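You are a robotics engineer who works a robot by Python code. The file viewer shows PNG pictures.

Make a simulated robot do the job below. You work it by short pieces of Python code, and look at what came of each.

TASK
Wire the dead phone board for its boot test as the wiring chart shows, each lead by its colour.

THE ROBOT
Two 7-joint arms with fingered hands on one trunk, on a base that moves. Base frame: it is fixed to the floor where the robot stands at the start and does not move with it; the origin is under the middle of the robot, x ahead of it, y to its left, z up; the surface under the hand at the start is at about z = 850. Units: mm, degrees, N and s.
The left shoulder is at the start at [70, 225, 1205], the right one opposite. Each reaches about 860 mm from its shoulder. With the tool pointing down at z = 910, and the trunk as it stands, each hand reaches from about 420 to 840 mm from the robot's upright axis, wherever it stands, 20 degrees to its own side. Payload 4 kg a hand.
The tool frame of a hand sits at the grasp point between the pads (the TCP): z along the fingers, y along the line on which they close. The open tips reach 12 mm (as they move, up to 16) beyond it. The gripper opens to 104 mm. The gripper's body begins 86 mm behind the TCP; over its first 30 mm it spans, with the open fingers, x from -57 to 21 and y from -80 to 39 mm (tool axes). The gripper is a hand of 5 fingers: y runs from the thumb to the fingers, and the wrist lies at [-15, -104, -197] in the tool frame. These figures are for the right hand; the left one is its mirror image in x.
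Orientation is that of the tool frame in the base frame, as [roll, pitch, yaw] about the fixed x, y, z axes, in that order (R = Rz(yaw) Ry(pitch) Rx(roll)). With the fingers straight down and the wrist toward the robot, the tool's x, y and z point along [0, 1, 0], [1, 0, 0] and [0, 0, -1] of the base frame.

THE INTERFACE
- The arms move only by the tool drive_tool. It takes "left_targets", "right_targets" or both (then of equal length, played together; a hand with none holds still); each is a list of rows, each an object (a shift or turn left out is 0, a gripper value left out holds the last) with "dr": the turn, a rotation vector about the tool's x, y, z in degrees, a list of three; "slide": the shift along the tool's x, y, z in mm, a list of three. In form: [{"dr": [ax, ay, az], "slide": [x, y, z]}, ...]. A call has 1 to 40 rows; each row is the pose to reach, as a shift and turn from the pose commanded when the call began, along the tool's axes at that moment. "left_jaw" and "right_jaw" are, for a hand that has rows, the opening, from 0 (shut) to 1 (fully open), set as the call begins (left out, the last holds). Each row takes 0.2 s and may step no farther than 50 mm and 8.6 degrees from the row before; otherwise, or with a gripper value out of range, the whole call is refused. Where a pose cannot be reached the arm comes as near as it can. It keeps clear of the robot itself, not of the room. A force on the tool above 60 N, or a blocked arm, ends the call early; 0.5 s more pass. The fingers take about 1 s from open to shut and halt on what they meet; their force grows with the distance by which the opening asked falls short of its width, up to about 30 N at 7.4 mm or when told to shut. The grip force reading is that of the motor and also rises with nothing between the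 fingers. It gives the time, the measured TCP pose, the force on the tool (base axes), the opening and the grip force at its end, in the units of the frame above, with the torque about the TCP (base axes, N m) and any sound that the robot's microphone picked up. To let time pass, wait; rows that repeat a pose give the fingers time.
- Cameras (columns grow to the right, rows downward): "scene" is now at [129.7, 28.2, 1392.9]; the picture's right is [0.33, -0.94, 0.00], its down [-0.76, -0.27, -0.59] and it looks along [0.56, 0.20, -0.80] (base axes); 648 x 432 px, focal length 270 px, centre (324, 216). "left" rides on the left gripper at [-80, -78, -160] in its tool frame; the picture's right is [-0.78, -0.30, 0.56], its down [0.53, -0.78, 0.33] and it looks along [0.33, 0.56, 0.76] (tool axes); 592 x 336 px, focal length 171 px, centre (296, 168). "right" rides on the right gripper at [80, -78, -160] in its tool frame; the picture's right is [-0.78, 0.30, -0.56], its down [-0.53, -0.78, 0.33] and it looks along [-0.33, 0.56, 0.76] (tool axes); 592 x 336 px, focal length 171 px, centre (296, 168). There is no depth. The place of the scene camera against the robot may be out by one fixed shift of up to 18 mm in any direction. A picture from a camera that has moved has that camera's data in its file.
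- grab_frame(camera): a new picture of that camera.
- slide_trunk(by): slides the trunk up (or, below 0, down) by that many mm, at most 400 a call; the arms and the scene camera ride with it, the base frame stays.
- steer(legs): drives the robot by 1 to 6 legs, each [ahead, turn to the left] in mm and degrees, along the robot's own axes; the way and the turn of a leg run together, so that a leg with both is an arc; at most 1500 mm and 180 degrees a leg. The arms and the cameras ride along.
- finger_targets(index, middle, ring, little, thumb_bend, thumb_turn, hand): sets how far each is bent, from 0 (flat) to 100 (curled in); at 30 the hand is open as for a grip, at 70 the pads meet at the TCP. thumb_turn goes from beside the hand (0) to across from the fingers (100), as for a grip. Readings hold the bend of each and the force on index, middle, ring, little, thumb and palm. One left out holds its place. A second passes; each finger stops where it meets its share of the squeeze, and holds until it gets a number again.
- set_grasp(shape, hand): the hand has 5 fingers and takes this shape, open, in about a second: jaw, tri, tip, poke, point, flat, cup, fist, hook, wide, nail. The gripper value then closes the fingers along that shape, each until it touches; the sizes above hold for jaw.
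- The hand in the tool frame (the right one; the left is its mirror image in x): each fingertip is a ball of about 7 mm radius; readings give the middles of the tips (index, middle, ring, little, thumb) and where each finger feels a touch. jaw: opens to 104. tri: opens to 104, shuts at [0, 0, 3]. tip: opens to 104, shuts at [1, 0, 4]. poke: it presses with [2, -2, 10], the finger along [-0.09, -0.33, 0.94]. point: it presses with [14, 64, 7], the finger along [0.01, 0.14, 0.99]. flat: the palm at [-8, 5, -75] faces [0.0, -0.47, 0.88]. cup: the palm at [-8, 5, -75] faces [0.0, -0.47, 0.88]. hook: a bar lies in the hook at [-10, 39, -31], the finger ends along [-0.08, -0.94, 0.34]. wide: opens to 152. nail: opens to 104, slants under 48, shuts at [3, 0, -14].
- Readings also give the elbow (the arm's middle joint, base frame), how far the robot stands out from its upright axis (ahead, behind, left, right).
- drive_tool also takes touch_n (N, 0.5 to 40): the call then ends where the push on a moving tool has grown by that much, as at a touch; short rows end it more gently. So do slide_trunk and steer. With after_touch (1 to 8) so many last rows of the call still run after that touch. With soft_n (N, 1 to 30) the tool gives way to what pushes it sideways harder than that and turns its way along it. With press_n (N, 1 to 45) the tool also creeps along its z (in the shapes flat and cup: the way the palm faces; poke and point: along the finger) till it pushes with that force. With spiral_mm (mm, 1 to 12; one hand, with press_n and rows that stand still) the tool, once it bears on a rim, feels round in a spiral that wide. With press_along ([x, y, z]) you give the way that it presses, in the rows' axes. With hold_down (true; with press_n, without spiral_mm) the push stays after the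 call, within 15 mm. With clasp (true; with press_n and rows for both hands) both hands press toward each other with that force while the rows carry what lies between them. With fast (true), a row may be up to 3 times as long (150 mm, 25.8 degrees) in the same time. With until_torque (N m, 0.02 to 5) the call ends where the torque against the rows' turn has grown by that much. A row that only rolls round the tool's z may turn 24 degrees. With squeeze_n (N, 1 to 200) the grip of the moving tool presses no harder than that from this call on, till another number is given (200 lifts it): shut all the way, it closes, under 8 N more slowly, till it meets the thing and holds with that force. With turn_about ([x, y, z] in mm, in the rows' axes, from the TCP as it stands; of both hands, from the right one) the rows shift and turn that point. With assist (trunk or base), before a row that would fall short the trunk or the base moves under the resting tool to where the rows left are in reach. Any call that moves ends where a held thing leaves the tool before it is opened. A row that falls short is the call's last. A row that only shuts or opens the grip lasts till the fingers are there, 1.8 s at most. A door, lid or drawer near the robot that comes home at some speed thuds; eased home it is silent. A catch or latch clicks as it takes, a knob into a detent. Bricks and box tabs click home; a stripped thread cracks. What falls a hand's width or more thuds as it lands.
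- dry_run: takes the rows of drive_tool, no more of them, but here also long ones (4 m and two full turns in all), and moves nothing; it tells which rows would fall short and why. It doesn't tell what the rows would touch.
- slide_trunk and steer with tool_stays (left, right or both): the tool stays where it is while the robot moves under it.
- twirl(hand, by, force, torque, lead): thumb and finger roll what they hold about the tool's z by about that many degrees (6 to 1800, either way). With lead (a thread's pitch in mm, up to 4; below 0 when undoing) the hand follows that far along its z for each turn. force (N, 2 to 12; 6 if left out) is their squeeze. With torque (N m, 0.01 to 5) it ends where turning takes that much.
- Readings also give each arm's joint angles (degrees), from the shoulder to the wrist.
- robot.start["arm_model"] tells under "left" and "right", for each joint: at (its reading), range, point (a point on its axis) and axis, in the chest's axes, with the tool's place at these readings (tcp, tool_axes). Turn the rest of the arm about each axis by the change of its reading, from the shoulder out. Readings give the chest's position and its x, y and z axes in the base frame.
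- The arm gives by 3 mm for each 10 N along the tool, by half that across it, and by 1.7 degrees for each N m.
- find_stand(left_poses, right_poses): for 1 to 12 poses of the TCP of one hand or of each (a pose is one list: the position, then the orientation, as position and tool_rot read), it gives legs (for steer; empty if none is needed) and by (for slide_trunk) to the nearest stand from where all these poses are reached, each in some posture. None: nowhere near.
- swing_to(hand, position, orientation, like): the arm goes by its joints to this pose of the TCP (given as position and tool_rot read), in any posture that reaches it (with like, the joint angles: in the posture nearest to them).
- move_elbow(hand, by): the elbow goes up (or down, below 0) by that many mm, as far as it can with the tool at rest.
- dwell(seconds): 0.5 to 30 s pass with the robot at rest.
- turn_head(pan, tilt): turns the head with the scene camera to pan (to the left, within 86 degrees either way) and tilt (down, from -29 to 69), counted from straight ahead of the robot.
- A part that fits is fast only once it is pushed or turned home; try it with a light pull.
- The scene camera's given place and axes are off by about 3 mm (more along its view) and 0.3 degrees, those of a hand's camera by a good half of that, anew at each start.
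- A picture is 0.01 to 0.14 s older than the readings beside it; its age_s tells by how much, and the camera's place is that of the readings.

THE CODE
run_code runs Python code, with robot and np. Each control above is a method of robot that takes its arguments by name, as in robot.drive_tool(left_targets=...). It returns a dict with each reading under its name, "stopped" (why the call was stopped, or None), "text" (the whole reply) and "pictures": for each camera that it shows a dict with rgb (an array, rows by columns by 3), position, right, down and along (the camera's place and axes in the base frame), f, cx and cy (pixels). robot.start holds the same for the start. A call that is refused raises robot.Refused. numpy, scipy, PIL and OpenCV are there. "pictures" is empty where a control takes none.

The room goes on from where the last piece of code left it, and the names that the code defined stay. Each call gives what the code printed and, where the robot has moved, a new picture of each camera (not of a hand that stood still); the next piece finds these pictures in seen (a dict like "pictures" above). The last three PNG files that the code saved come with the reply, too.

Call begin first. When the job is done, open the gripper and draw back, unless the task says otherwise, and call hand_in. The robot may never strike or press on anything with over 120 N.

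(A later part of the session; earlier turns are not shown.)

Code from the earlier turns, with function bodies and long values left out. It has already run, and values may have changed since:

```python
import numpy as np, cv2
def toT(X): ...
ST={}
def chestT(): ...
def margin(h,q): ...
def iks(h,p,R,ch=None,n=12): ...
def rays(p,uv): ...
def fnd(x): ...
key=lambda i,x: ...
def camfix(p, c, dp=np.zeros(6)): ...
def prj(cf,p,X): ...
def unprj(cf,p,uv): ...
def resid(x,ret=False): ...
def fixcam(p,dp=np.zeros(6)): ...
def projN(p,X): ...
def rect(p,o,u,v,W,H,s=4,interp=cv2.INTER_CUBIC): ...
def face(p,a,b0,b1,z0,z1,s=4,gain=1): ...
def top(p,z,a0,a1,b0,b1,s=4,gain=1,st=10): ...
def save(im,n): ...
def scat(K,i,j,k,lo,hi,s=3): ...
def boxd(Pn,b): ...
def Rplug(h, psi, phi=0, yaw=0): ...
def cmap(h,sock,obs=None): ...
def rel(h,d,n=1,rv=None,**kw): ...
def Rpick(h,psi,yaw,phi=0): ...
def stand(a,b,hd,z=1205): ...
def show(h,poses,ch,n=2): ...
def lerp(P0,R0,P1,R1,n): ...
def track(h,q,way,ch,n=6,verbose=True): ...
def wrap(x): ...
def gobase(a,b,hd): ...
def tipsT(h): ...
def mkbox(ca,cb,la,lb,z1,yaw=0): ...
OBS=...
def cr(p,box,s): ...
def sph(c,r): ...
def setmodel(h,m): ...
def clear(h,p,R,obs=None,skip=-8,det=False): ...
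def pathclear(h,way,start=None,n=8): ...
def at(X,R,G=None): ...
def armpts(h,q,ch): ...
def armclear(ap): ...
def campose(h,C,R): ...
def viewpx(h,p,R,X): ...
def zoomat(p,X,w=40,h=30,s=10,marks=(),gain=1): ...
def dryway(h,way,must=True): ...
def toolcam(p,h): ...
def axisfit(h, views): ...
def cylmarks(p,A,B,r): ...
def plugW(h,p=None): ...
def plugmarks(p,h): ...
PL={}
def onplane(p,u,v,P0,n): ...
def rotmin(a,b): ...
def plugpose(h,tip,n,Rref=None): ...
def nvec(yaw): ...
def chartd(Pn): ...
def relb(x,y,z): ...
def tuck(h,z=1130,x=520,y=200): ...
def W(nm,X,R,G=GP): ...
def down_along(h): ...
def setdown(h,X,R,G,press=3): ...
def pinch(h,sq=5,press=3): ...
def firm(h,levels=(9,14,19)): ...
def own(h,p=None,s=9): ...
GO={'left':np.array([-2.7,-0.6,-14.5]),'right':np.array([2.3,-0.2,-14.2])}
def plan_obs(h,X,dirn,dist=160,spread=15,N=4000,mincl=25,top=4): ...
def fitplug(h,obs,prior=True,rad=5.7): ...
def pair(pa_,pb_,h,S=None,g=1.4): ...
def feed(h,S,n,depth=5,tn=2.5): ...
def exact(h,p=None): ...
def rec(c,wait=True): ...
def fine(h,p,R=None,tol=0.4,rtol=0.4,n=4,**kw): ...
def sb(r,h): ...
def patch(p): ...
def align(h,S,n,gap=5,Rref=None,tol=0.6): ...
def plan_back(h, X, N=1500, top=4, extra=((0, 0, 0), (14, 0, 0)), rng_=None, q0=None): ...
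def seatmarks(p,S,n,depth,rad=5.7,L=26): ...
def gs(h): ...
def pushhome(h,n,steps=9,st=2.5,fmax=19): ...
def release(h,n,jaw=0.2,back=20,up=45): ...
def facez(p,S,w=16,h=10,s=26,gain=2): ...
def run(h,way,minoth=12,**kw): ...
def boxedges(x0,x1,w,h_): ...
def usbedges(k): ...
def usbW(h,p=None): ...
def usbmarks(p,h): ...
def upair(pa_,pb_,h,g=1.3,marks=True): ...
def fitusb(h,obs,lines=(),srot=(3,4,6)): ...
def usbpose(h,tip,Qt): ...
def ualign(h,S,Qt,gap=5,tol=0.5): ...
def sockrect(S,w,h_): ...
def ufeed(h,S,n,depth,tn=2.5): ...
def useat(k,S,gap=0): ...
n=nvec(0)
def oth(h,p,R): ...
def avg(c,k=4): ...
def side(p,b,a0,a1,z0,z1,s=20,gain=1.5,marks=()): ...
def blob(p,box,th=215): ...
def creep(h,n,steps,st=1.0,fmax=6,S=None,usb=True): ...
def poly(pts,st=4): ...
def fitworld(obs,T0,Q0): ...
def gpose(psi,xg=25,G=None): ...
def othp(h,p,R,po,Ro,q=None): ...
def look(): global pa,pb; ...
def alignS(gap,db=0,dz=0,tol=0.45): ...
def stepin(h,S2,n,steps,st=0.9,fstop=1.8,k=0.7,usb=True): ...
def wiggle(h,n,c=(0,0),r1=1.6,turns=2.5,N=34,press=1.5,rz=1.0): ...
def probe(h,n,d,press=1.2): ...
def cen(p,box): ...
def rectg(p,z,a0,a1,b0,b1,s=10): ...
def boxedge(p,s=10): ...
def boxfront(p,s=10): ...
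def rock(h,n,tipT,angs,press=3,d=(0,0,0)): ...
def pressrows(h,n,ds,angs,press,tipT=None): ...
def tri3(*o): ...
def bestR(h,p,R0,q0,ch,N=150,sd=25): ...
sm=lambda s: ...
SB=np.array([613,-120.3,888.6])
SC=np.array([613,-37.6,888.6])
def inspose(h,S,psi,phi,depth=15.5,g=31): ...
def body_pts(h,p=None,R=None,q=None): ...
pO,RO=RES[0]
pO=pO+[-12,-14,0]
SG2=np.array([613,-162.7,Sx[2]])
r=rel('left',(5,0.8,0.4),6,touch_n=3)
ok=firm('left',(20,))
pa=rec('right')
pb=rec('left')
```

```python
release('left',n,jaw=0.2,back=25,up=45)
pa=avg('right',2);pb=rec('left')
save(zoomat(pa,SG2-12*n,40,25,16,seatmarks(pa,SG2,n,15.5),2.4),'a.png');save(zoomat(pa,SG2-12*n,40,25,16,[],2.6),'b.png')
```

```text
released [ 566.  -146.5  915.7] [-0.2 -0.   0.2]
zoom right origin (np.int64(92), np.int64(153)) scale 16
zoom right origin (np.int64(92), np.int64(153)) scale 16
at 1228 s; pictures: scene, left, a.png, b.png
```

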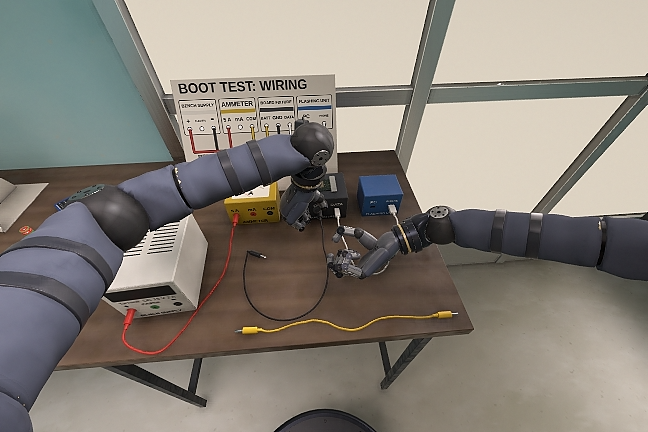

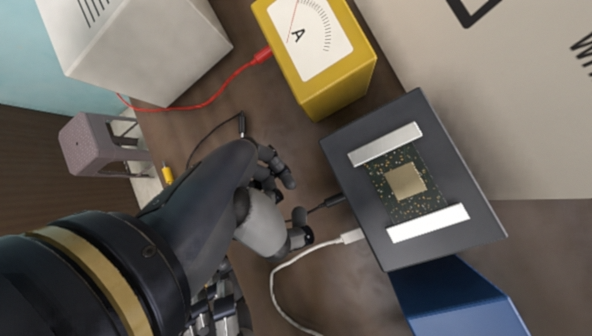

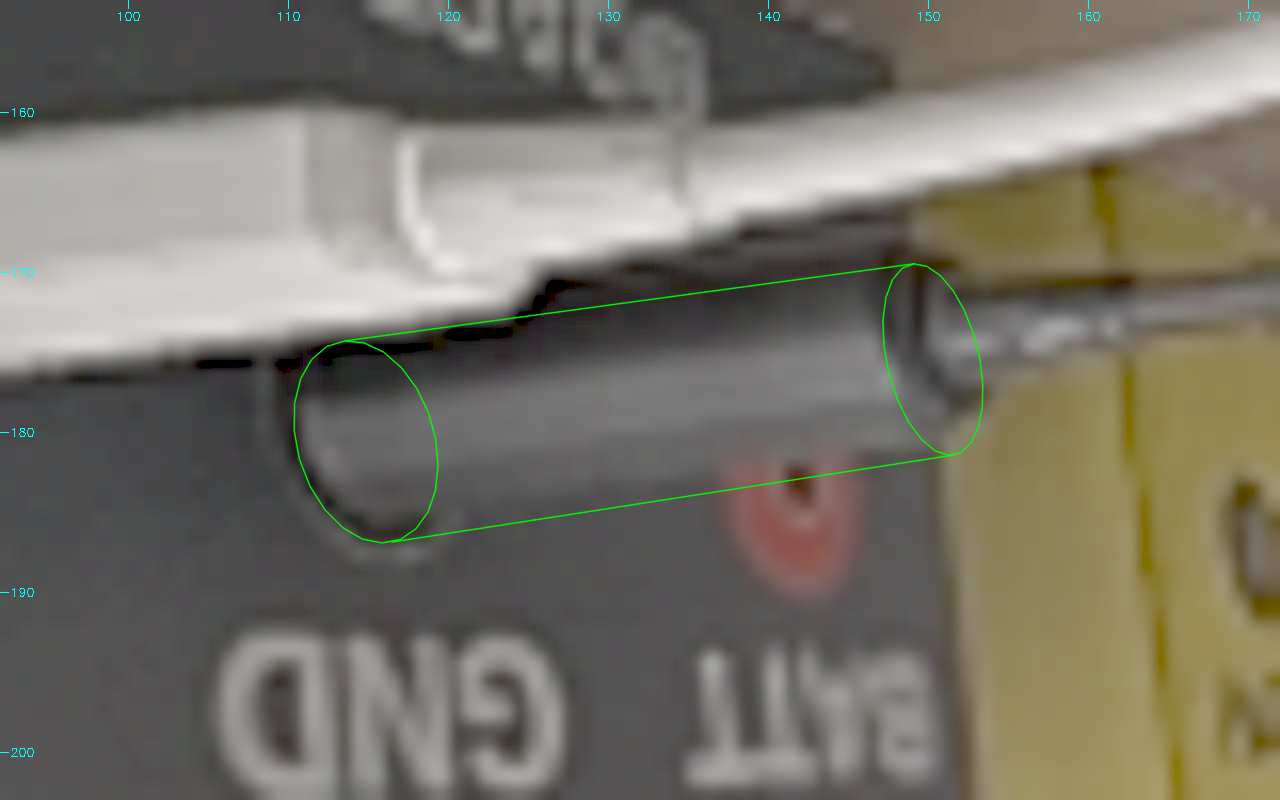

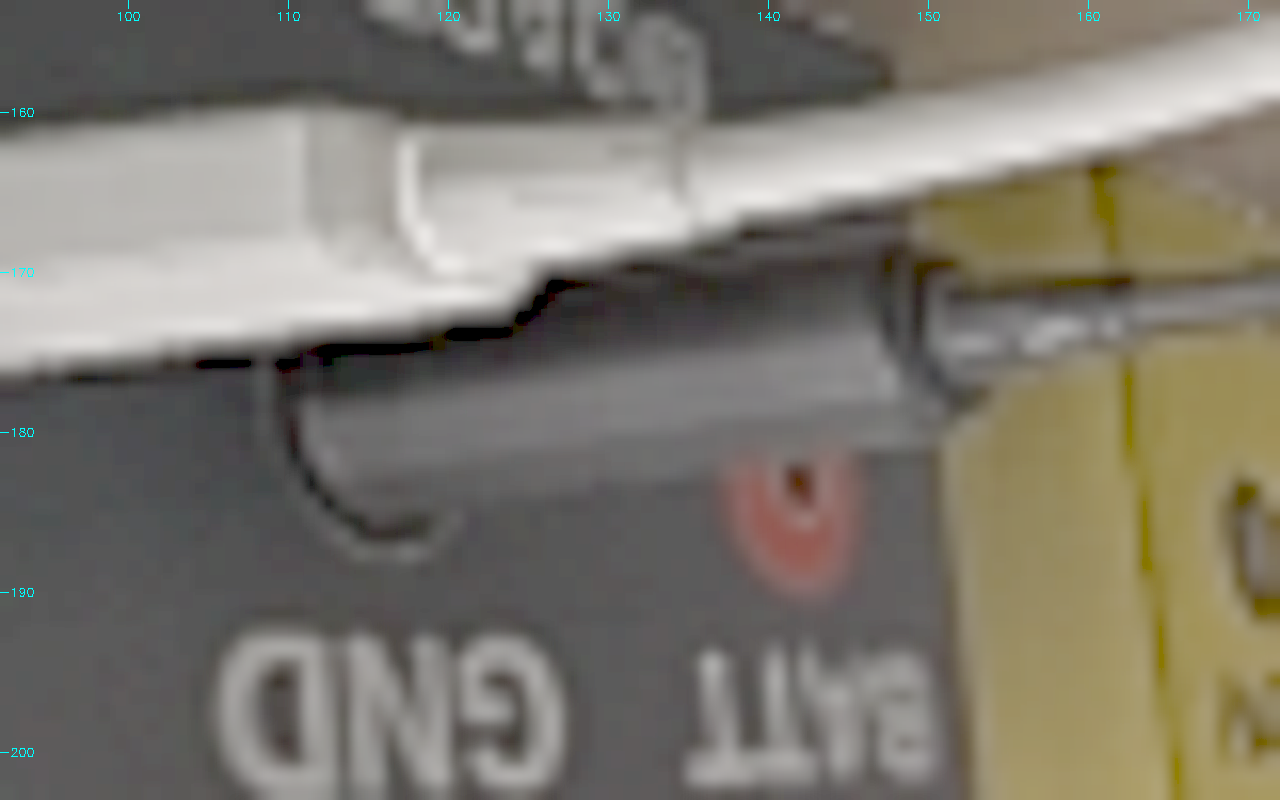

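```python
OBS['gnd']=mkbox(583,-162.7,60,12,894.6)
for h in('left','right'):
    print(h,[(phi,clear(h,*inspose(h,SB,80,phi),det=True)) for phi in (-25,-32,-40)])
    print(h,[(phi,clear(h,*inspose(h,SC,80,phi),det=True)) for phi in (-15,0,15)])
def evalseq(h,X,yaw,Sk,phi,stands,seeds=3):
    Rk=Rplug(h,82,1.5 if h=='left' else -1.5,yaw);pk=at(tuple(X)+(856,),Rk,GO[h]);out=[]
    pre=inspose(h,Sk,82,phi,-15);mid=((pk+pre[0])/2+[0,0,40],Rplug(h,82,phi/2,yaw/2))
    way=[('up',pk+[0,0,40],Rk),('mid',)+mid,('pre',)+pre,('in',)+inspose(h,Sk,82,phi)]
    for st_ in stands:
        ch=stand(*st_)
        for q in iks(h,pk,Rk,ch,n=seeds)[:2]:
            m,e,q2=track(h,q,way,ch,n=3,verbose=False)
            if e<1:out.append((round(min(m,margin(h,q))),st_,np.round(q).astype(int).tolist(),np.round(q2).astype(int).tolist()))
    for o in sorted(out,key=lambda x:-x[0])[:8]:print(o)
    return out
print('A');_=evalseq('left',(337,-8),90,SB,-32,[(a_,b_,h_,z_) for a_ in(5,-100) for b_,h_ in((-127,-5),(-127,-25),(-250,-5),(-250,-20)) for z_ in(1205,1320)],4)
print('B');_=evalseq('right',(335,-393),-90,SC,0,[(a_,b_,h_,z_) for a_ in(5,-100) for b_,h_ in((-127,-5),(-127,15),(-50,5)) for z_ in(1205,1320)],4)
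```

```text
left [(-25, {'amm': 14.2, 'fix': 4.6, 'clamp': 23.3, 'gnd': 1.9, 'tab': 21.7}), (-32, {'amm': 12.1, 'fix': 4.6, 'clamp': 23.4, 'gnd': 6.2, 'tab': 18.1}), (-40, {'amm': 11.2, 'fix': 4.6, 'clamp': 23.6, 'gnd': 10.8, 'tab': 14.2})]
left [(-15, {'amm': 6.1, 'fix': 21.7}), (0, {'amm': 6.1, 'fix': 16.1}), (15, {'amm': 6.1, 'fix': 11.0, 'tab': 21.3})]
right [(-25, {'amm': 4.0, 'fix': 5.7, 'clamp': 24.7, 'gnd': 8.4, 'tab': 16.0}), (-32, {'sup': 9.8, 'amm': 1.9, 'fix': 5.7, 'clamp': 24.7, 'gnd': 11.9, 'tab': 12.2}), (-40, {'sup': -1.4, 'amm': 1.4, 'fix': 5.6, 'redplug': 21.0, 'clamp': 24.7, 'gnd': 15.2, 'tab': 7.8})]
right [(-15, {'sup': 12.7, 'amm': 2.7, 'redplug': 20.8, 'tab': 21.6}), (0, {'amm': 4.2, 'fix': 24.1}), (15, {'amm': 4.2, 'fix': 21.8})]
A
(27, (5, -127, -5, 1320), [60, 30, -103, 91, -84, 85, 69], [72, 15, -102, 68, -110, 70, -20])
(25, (5, -127, -25, 1320), [43, 55, -86, 107, -90, 81, 75], [64, 46, -94, 90, -117, 72, -9])
(25, (-100, -127, -25, 1320), [55, 51, -91, 87, -81, 85, 60], [68, 37, -94, 62, -107, 68, -29])
(23, (5, -127, -5, 1205), [76, 34, -104, 106, -72, 88, 77], [85, 19, -103, 80, -100, 78, -17])
(23, (5, -250, -20, 1320), [36, 67, -80, 107, -92, 84, 60], [58, 56, -86, 93, -119, 70, -22])
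(22, (-100, -250, -20, 1320), [51, 59, -88, 86, -85, 89, 48], [66, 44, -90, 65, -108, 66, -40])
(21, (-100, -250, -5, 1320), [64, 37, -101, 72, -82, 92, 43], [70, 17, -95, 41, -103, 66, -51])
(17, (-100, -127, -5, 1205), [79, 27, -105, 82, -67, 95, 61], [82, 6, -98, 42, -97, 77, -42])
B
(10, (5, -127, 15, 1320), [41, 64, -84, 104, -93, 86, 56], [69, -13, -110, 28, -111, 94, -24])
(8, (5, -50, 5, 1205), [64, 69, -91, 110, -84, 101, 50], [87, -6, -115, 55, -99, 100, -20])
at 1228 s; pictures: none, as the robot has not moved
```

```python
pO2=pO+[-15,-25,30]
run('right',[('o',pO2,RO)],step=20,mincl=10)
Rk=Rplug('left',82,1.5,90);pk=at((340,-10,856),Rk,GO['left']);print(clear('left',pk,Rk,det=True))
t,R=exact('left')
w=[('a',np.array([520,-70,960.]),Rplug('left',82,-15,20)),('b',np.array([420,-40,950.]),Rplug('left',82,0,60)),('h',pk+[5,-25,60],Rk)]
print(track('left',np.array(ST['left_joint angles']),w,chestT())[:2]);run('left',w,step=25,rstep=7,mincl=10,jaw=0.22)
pl=avg('left',2);ps=rec('scene',False)
save(top(pl,856,295,410,50,-70,s=8,gain=1.6,st=5),'a.png');save(top(ps,853,290,620,140,-440,s=2.6,gain=1.6,st=20),'b.png')
```

```text
{'tab': -3.2}
   a [ 102   19 -112   94  -83   95   11] m 20 e 0.0 elb [ 410.  151. 1267.]
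   b [  98   19 -112   96  -61  100   49] m 15 e 0.0 elb [ 413.  154. 1248.]
   h [  85   30 -105  106  -62   88   79] m 16 e 0.0 elb [ 396.  214. 1179.]
(np.float64(14.690946465162327), np.float64(0.00010868086525369981))
goto left stop None err [-0.2 -0.7  3.1] 0.3
at 1234 s; pictures: scene, right, left, a.png, b.png
```

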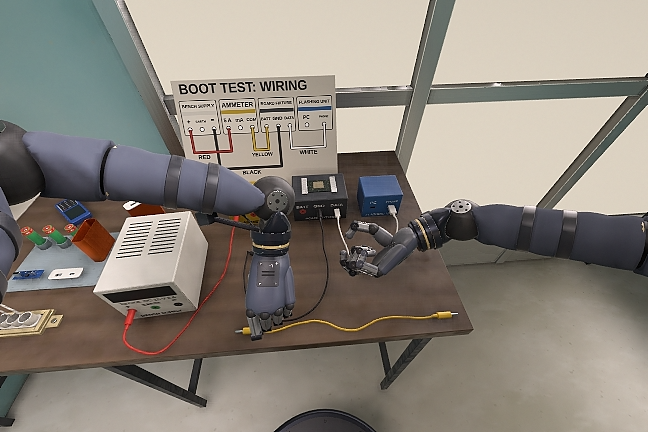

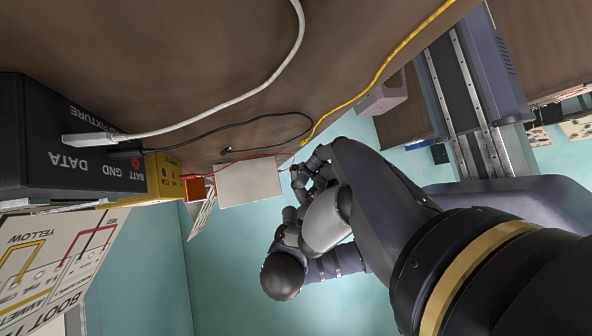

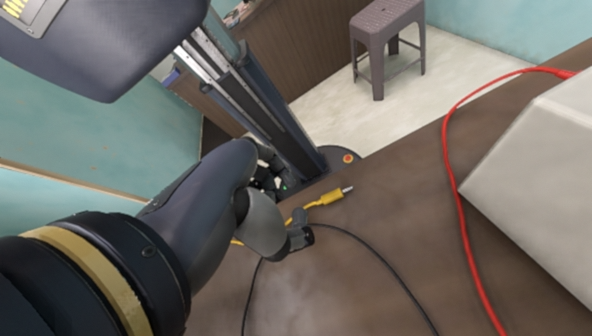

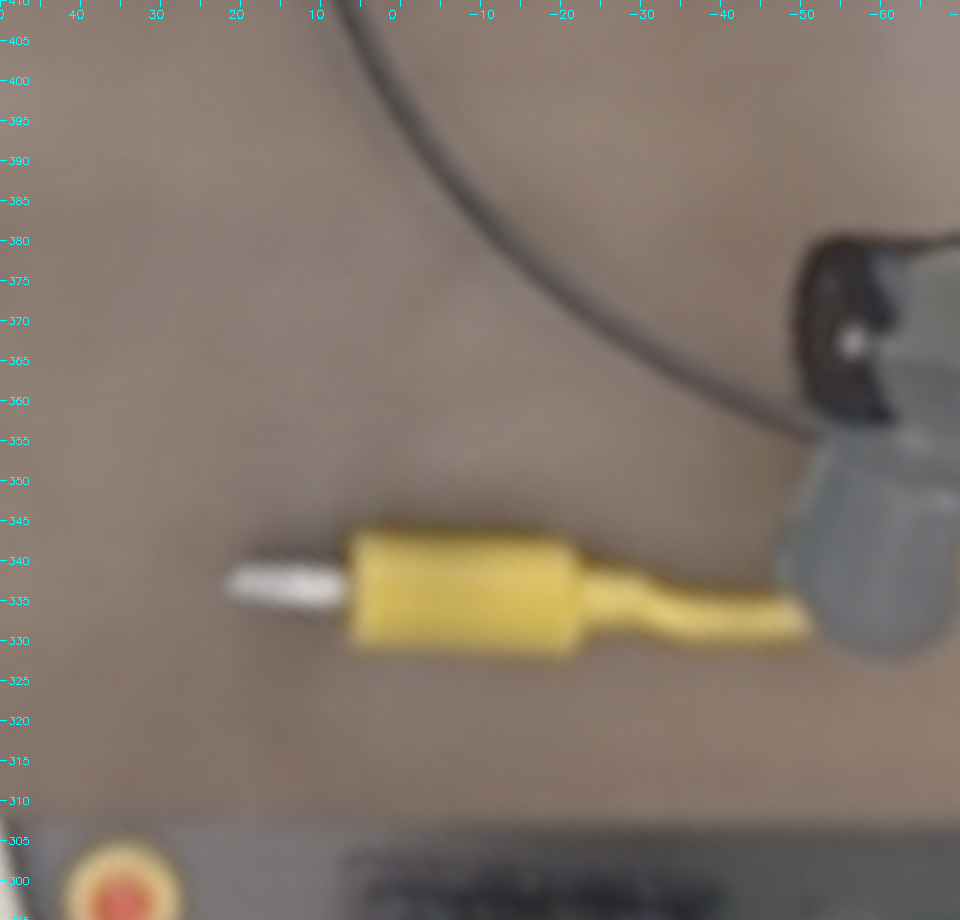

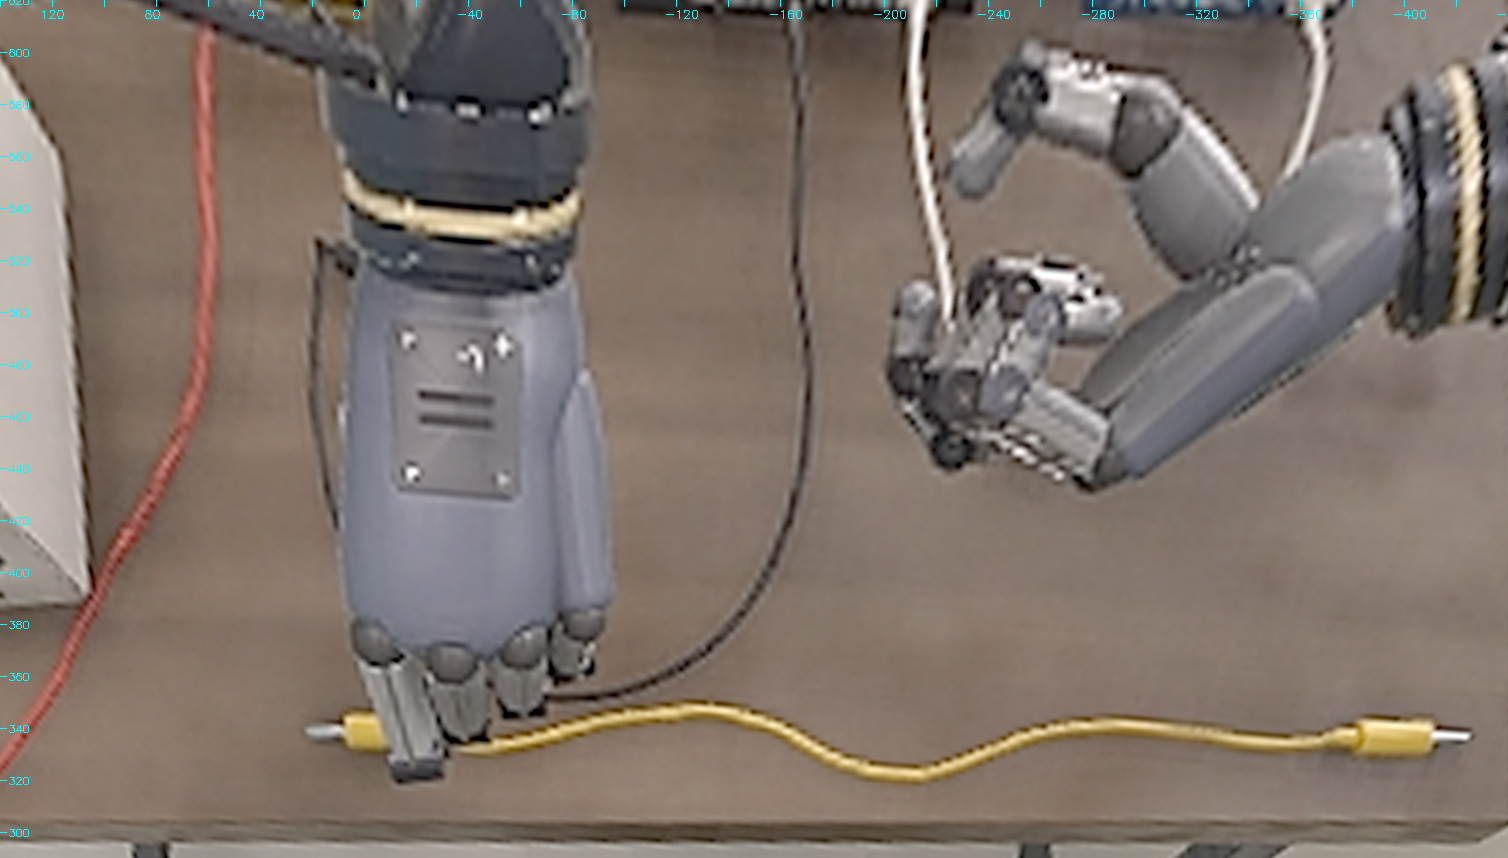

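```python
Rk=Rplug('left',85,0.3,87.3);XK=(335.9,-10.3);pk=at(XK+(856,),Rk,GO['left'])
run('left',[('h',pk+[0,0,30],Rk)],step=15,mincl=10)
setdown('left',XK,Rk,GO['left'],press=4)
pb=rec('left');save(own('left',pb),'a.png')
```

```text
down (array([316.8, -12.4, 858.1]), array([352.7, -13.3, 857.8])) [0.  1.1 4.2]
  tips [-1.6, 17.7, -14.7] [-2.5, -18.2, -14.5] touch [[-3.6, 16.1, -7.1], [2.2, -21.4, -8.1]] ff [1.3, 0.0, 0.1, 0.0, 2.0, 0.0] gap 22.8
at 1244 s; pictures: scene, left, a.png
```

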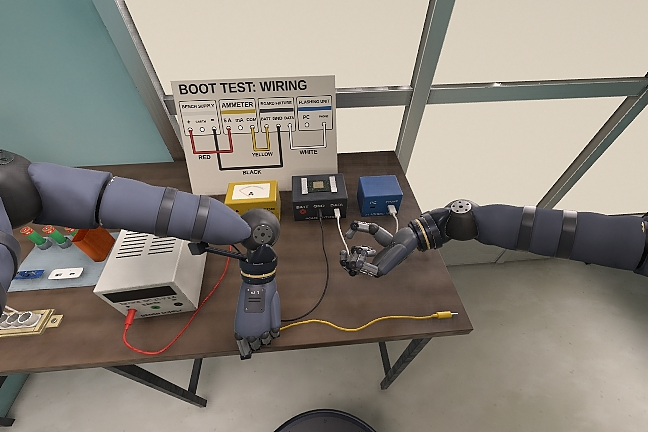

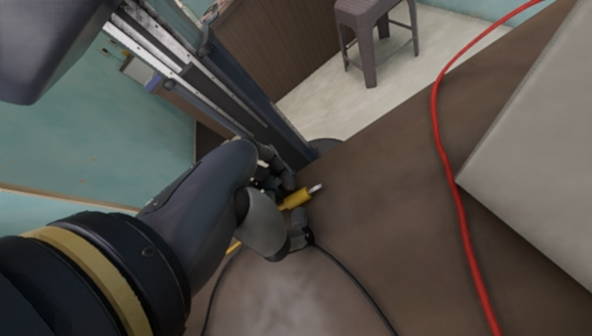

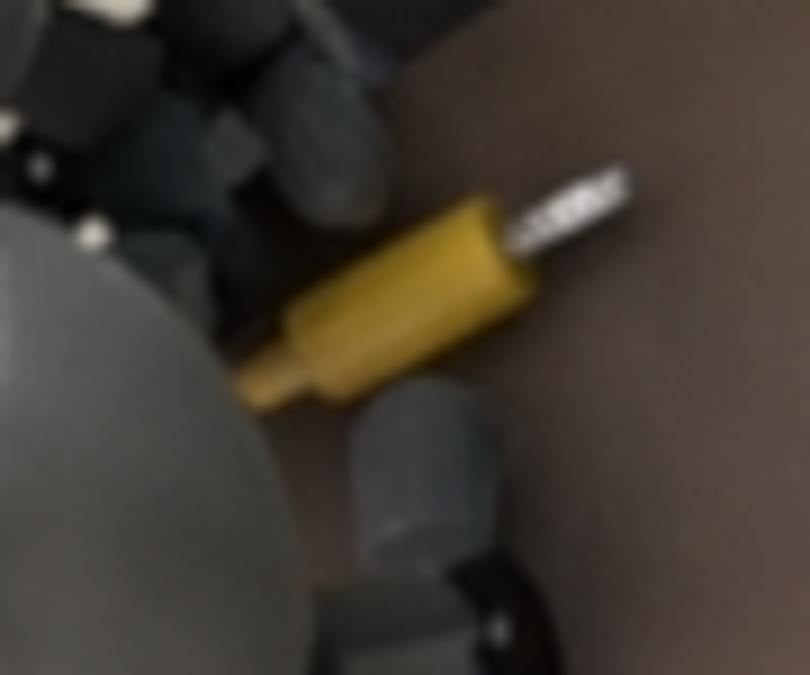

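```python
pinch('left',sq=5,press=3)
GRP=exact('left')
PL['left']=(GRP[1].T@(np.array([337.2,21.3,857])-GRP[0]),GRP[1].T@nvec(87.3));print(PL['left'])
rel('left',(0,0,8),2,hold=1);gs('left')
assert ST['left_finger forces'][0]>2
rel('left',(0,-5,35),3)
Rref=Rplug('left',85,-33,0);p,R=plugpose('left',SB-16*n,n,Rref)
w=[('b',np.array([420,-70,895.]),Rplug('left',85,-5,60)),('a',np.array([515,-110,890.]),Rplug('left',85,-22,22)),('pre',p,R)]
print(track('left',np.array(ST['left_joint angles']),w,chestT())[:2])
run('left',w,step=15,rstep=6,mincl=2);gs('left')
pa=rec('right');pb=rec('left');save(pair(pa,pb,'left',SB,g=1.6),'a.png')
```

```text
pinch None (array([326.3, -10. , 857.9]), array([348.8, -12.7, 858.7])) [-0.1 -0.6  0. ]
  tips [-4.8, 8.8, -14.4] [-3.3, -13.8, -15.5] touch [[-4.4, 5.3, -12.4], [-3.1, -7.0, -14.2]] ff [5.0, 0.0, 0.0, 0.0, 4.7, 0.0] gap 7.6
(array([-36. ,  -2.1, -12.4]), array([-1. ,  0. ,  0.1]))
  tips [-2.7, 9.6, -13.4] [-3.3, -13.8, -15.5] touch [[-3.1, 3.2, -13.3], [-2.7, -7.0, -14.3]] ff [4.5, 0.0, 0.1, 0.0, 4.3, 0.0] gap 6.2
   b [  90   17 -110   94  -70   95   50] m 20 e 0.0 elb [ 417.  144. 1203.]
   a [  91   17 -109   91  -90   87   13] m 21 e 0.0 elb [ 417.  140. 1210.]
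   pre [  85   21 -103   86  -99   77  -16] m 30 e 0.0 elb [ 411.  167. 1177.]
(np.float64(20.490196003342803), np.float64(9.554799416460506e-05))
goto left stop None err [-2.7  1.5  1.2] 0.4
  tips [-2.7, 9.6, -13.4] [-3.3, -13.8, -15.5] touch [[-3.7, 3.6, -12.8], [-2.8, -7.6, -13.7]] ff [4.3, 0.1, 0.1, 0.0, 4.1, 0.0] gap 6.2
zoom right origin (np.int64(112), np.int64(131)) scale 10
zoom left origin (np.int64(278), np.int64(175)) scale 15
at 1254 s; pictures: scene, left, a.png
```

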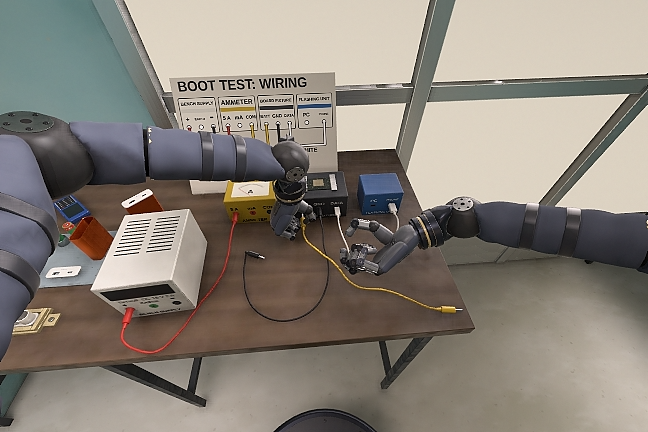

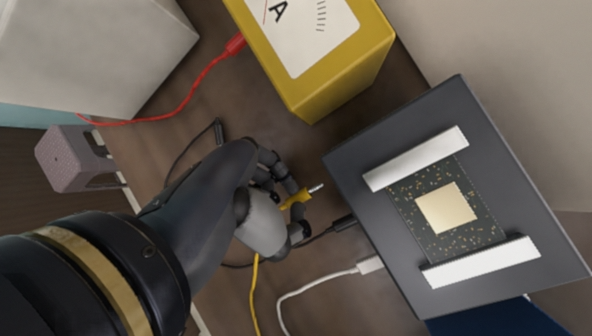

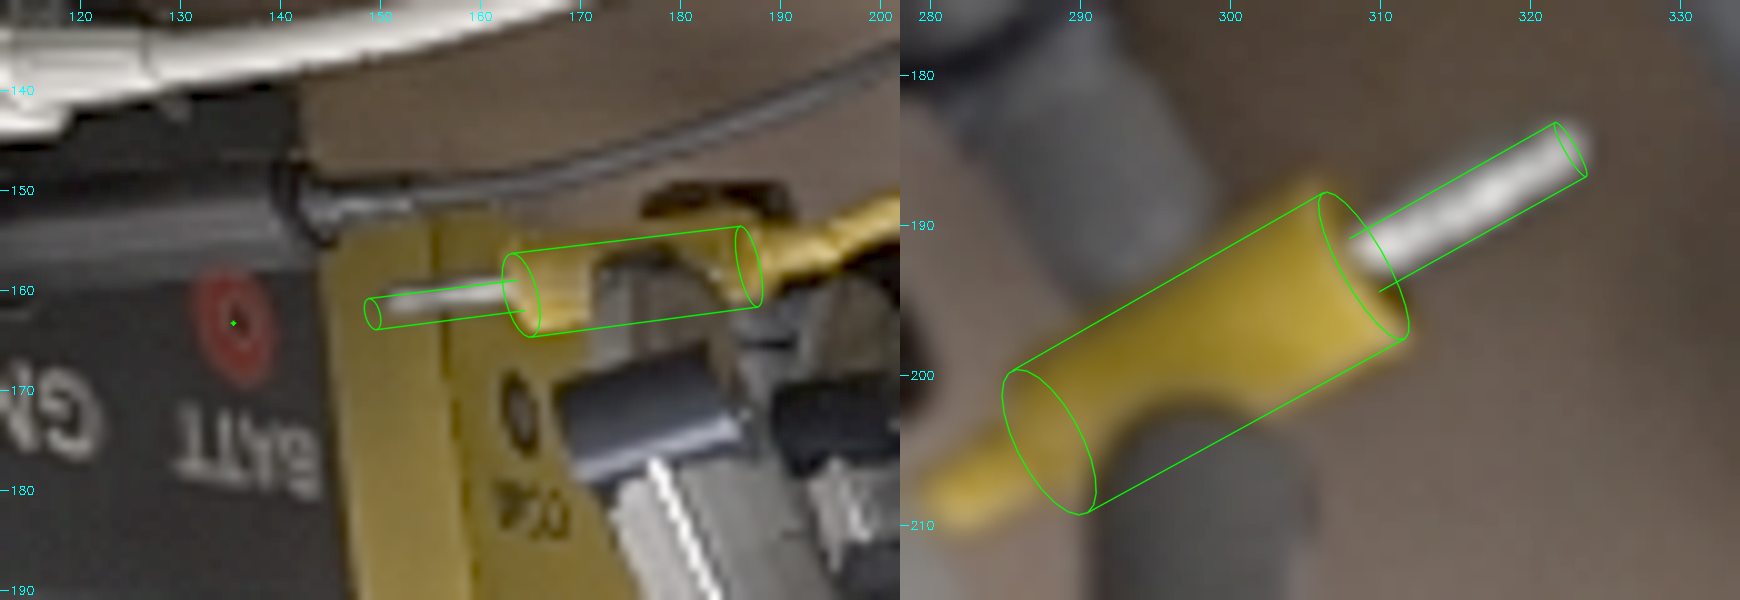

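```python
fitplug('left',[(pa,'tip',(149.2,160.9)),(pa,'root',(163.8,159.3)),(pa,'axis',(189,157.2)),(pb,'tip',(323.2,184.6)),(pb,'root',(309.0,192.0)),(pb,'axis',(282,208))])
Sx=onplane(pa,135.7,163.3,SB,[0,1,0]);print(Sx)
SB2=np.array([613,-120.5,Sx[2]])
align('left',SB2,n,gap=4,Rref=Rref,tol=0.7)
pa=rec('right');pb=rec('left');im1=pair(pa,pb,'left',SB2,g=1.8)
r=feed('left',SB2,n,depth=6,tn=2.5)
pa=rec('right');pb=rec('left');save(np.vstack([im1,pair(pa,pb,'left',SB2,g=1.8)]),'a.png');gs('left');print(toT(ST['left_wrist_force']))
```

```text
tip [-35.9  -0.9 -10.7] dir [-99.3   3.2  11.1] psi 83.6 side 1.8 grasp-to-root 17.1 res [-0.3 -0.2 -0.2  0.2  0.1  0.1 -0.3  0.5 -0.3 -0.  -0.5  0.2  0.1  0.2  0.  -0.8  0.5 -0.2 -0.1]
[ 612.6 -120.3  888.7]
aligned [-3.9  0.3 -0.5] [100.    0.4  -0.4] 2
zoom right origin (np.int64(102), np.int64(132)) scale 10
zoom left origin (np.int64(278), np.int64(174)) scale 15
t=1260 None 
  tip [ 618.6 -120.4  889.8] F [-1.9  0.2  0.2] mean  ff [4.4, 0.0, 0.0, 0.0, 3.8, 0.1] []
  depth 5.6 [5.6 0.1 1.1]
zoom right origin (np.int64(92), np.int64(134)) scale 10
zoom left origin (np.int64(278), np.int64(174)) scale 15
  tips [-2.7, 9.6, -13.4] [-3.3, -13.8, -15.5] touch [[-4.5, 4.1, -13.0], [-1.9, -7.3, -12.7]] ff [4.3, 0.0, 0.0, 0.0, 3.9, 0.0] gap 6.1
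[-2.7  0.6 -0.4]
at 1262 s; pictures: scene, left, a.png
```

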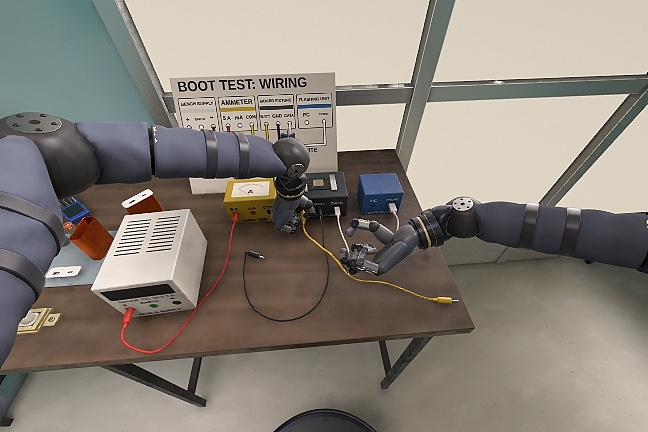

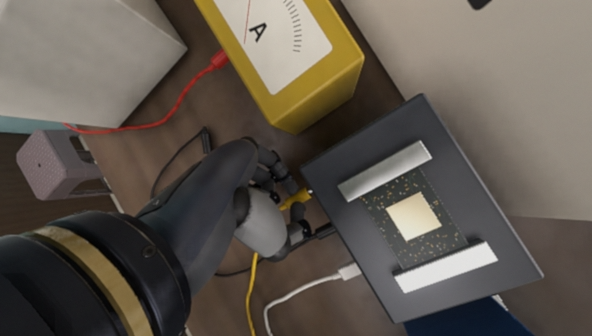

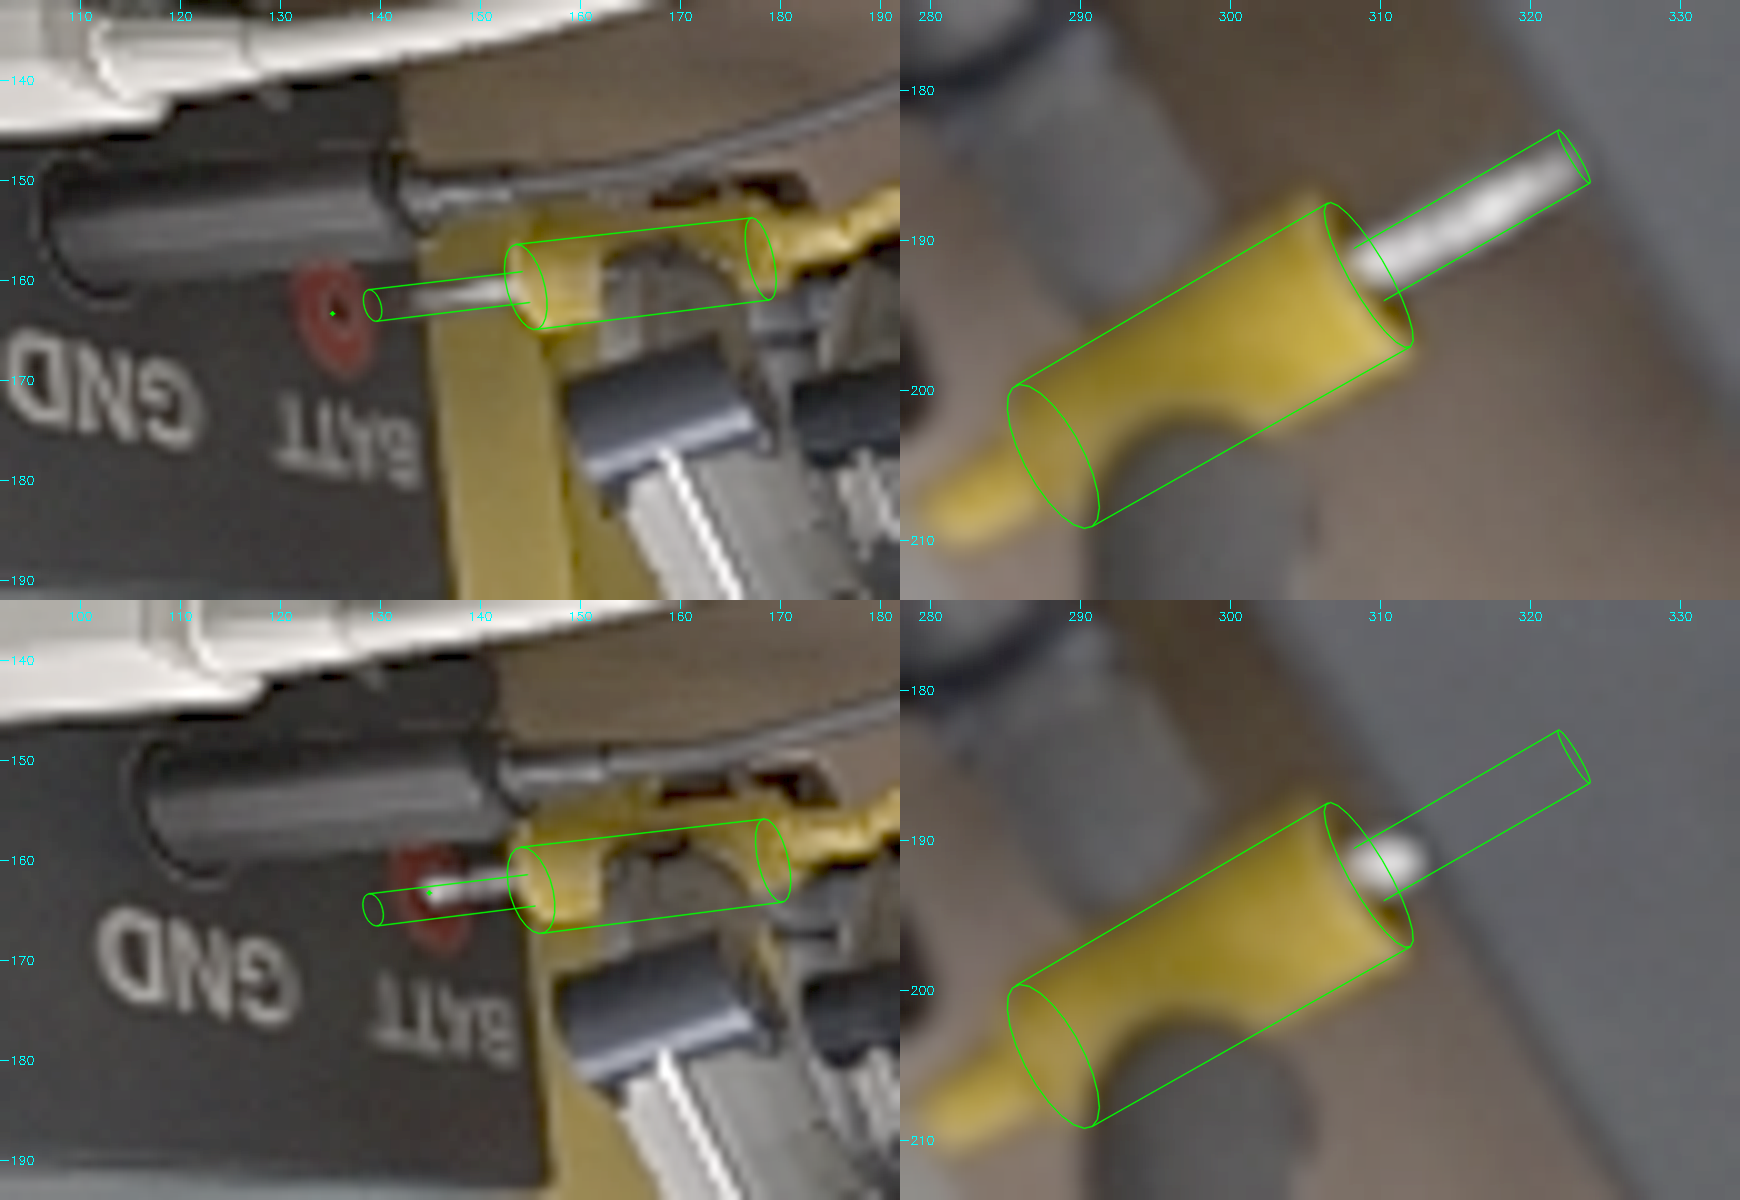

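```python
ok=firm('left',(9,))
if ok:pushhome('left',n,steps=2,st=2.0,fmax=5.5)
ok=ok and firm('left',(14,20))
if ok:pushhome('left',n,steps=9,st=2.5,fmax=15)
print(plugW('left')[0]-SB2)
pa=rec('right');pb=rec('left');save(pair(pa,pb,'left',SB2,g=1.8),'a.png');gs('left')
```

```text
sq 9 None 9.6
  tips [-3.8, 8.9, -13.7] [-3.3, -13.8, -15.5] touch [[-4.4, 3.8, -13.5], [-2.3, -8.2, -14.0]] ff [8.3, 0.0, 0.0, 0.0, 7.6, 0.0] gap 5.5
0 went 1.7 F [-3.2  0.6 -0.4] other F [-0.2 -0.9 -0.2] gave -0.2 ff [8.4, 0.0, 0.0, 0.1, 7.6, 0.1]  
1 went 5.6 F [-3.2  0.6  0.3] other F [-0.5 -0.1  0.3] gave -0.2 ff [8.6, 0.0, 0.0, 0.0, 8.0, 0.0]  
sq 14 None 14.1
  tips [-3.1, 7.0, -13.4] [-2.9, -12.3, -15.2] touch [[-4.2, 3.6, -13.2], [-1.6, -7.6, -13.8]] ff [12.8, 0.0, 0.0, 0.0, 11.8, 0.0] gap 5.3
sq 20 None 20.3
  tips [-3.1, 7.0, -13.4] [-2.9, -12.3, -15.2] touch [[-4.0, 4.0, -13.0], [-2.4, -7.2, -13.9]] ff [17.5, 0.0, 0.0, 0.0, 16.2, 0.0] gap 4.7
0 went 0.6 F [-6.5  1.1 -0.1] other F [ 0.3 -0.1 -0.1] gave -0.5 ff [17.6, 0.1, 0.0, 0.0, 16.4, 0.0]  
1 went 0.2 F [-7.3  1.7  0.3] other F [ 0.6 -0.   0. ] gave -0.5 ff [17.9, 0.1, 0.1, 0.1, 16.5, 0.0]  
2 went 2.9 F [-10.2   0.6   1.3] other F [0.4 0.1 0.3] gave -1.6 ff [17.3, 0.0, 0.1, 0.0, 17.7, 0.0]  
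3 went 4.5 F [-8.6  1.3  0.5] other F [0.8 0.3 1. ] gave -1.1 ff [17.9, 0.1, 0.1, 0.0, 16.9, 0.0]  
4 went 6.1 F [-10.7   2.2   0.5] other F [-0.2 -0.5  0.5] gave -1.5 ff [18.4, 0.1, 0.0, 0.0, 17.0, 0.0]  
5 went 6.4 F [-14.6   3.3   1.9] other F [-0.4 -0.5  0.2] gave -2.2 ff [19.1, 0.0, 0.0, 0.1, 18.0, 0.0]  
6 went 9.8 F [-17.1   2.8   2.2] other F [ 0.5 -0.3  0.6] gave -2.6 ff [19.9, 0.1, 0.0, 0.1, 20.4, 0.1]  
[21.4  0.8 -0.1]
zoom right origin (np.int64(73), np.int64(134)) scale 10
zoom left origin (np.int64(278), np.int64(174)) scale 15
  tips [-3.1, 7.0, -13.4] [-0.6, -12.5, -16.3] touch [[-3.5, 5.6, -13.2], [-0.6, -7.2, -14.1]] ff [20.0, 0.0, 0.0, 0.1, 20.2, 0.0] gap 4.7
at 1280 s; pictures: scene, left, a.png
```

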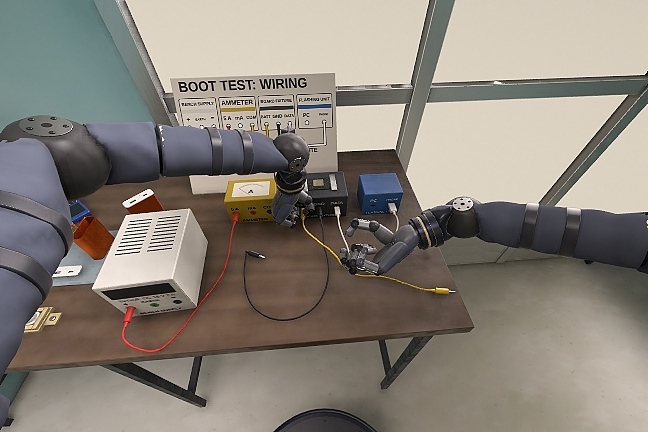

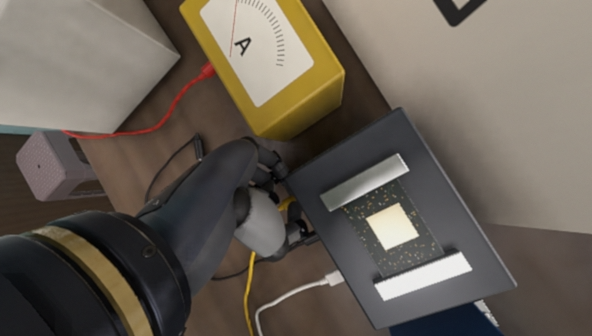

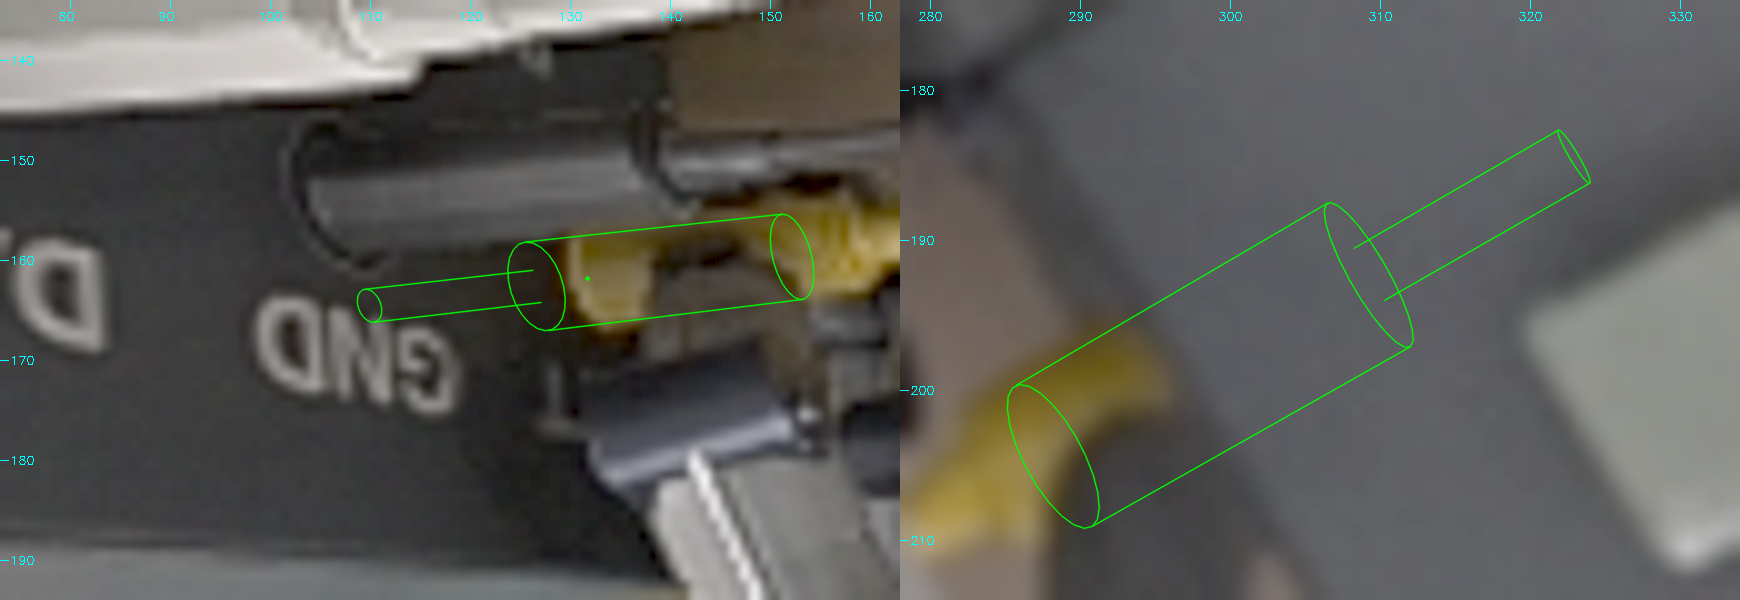

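```python
release('left',n,jaw=0.2,back=25,up=45)
pa=avg('right',2);pb=avg('left',2);ps=rec('scene',False)
save(np.vstack([zoomat(pa,SB2-12*n,40,18,16,seatmarks(pa,SB2,n,15.5,6.5),2),zoomat(pa,SB2-12*n,40,18,16,[],2.2)]),'a.png');save(top(ps,853,290,620,140,-440,s=2.6,gain=1.6,st=20),'b.png')
save(top(pb,889,560,640,-90,-230,s=8,gain=1.8,st=5),'c.png');print(boxedge(pb))
```

```text
released [ 568.2 -101.9  911.5] [-0.2  0.8  0. ]
zoom right origin (np.int64(107), np.int64(144)) scale 16
zoom right origin (np.int64(107), np.int64(144)) scale 16
-232.15
at 1290 s; pictures: scene, left, a.png, b.png, c.png
```

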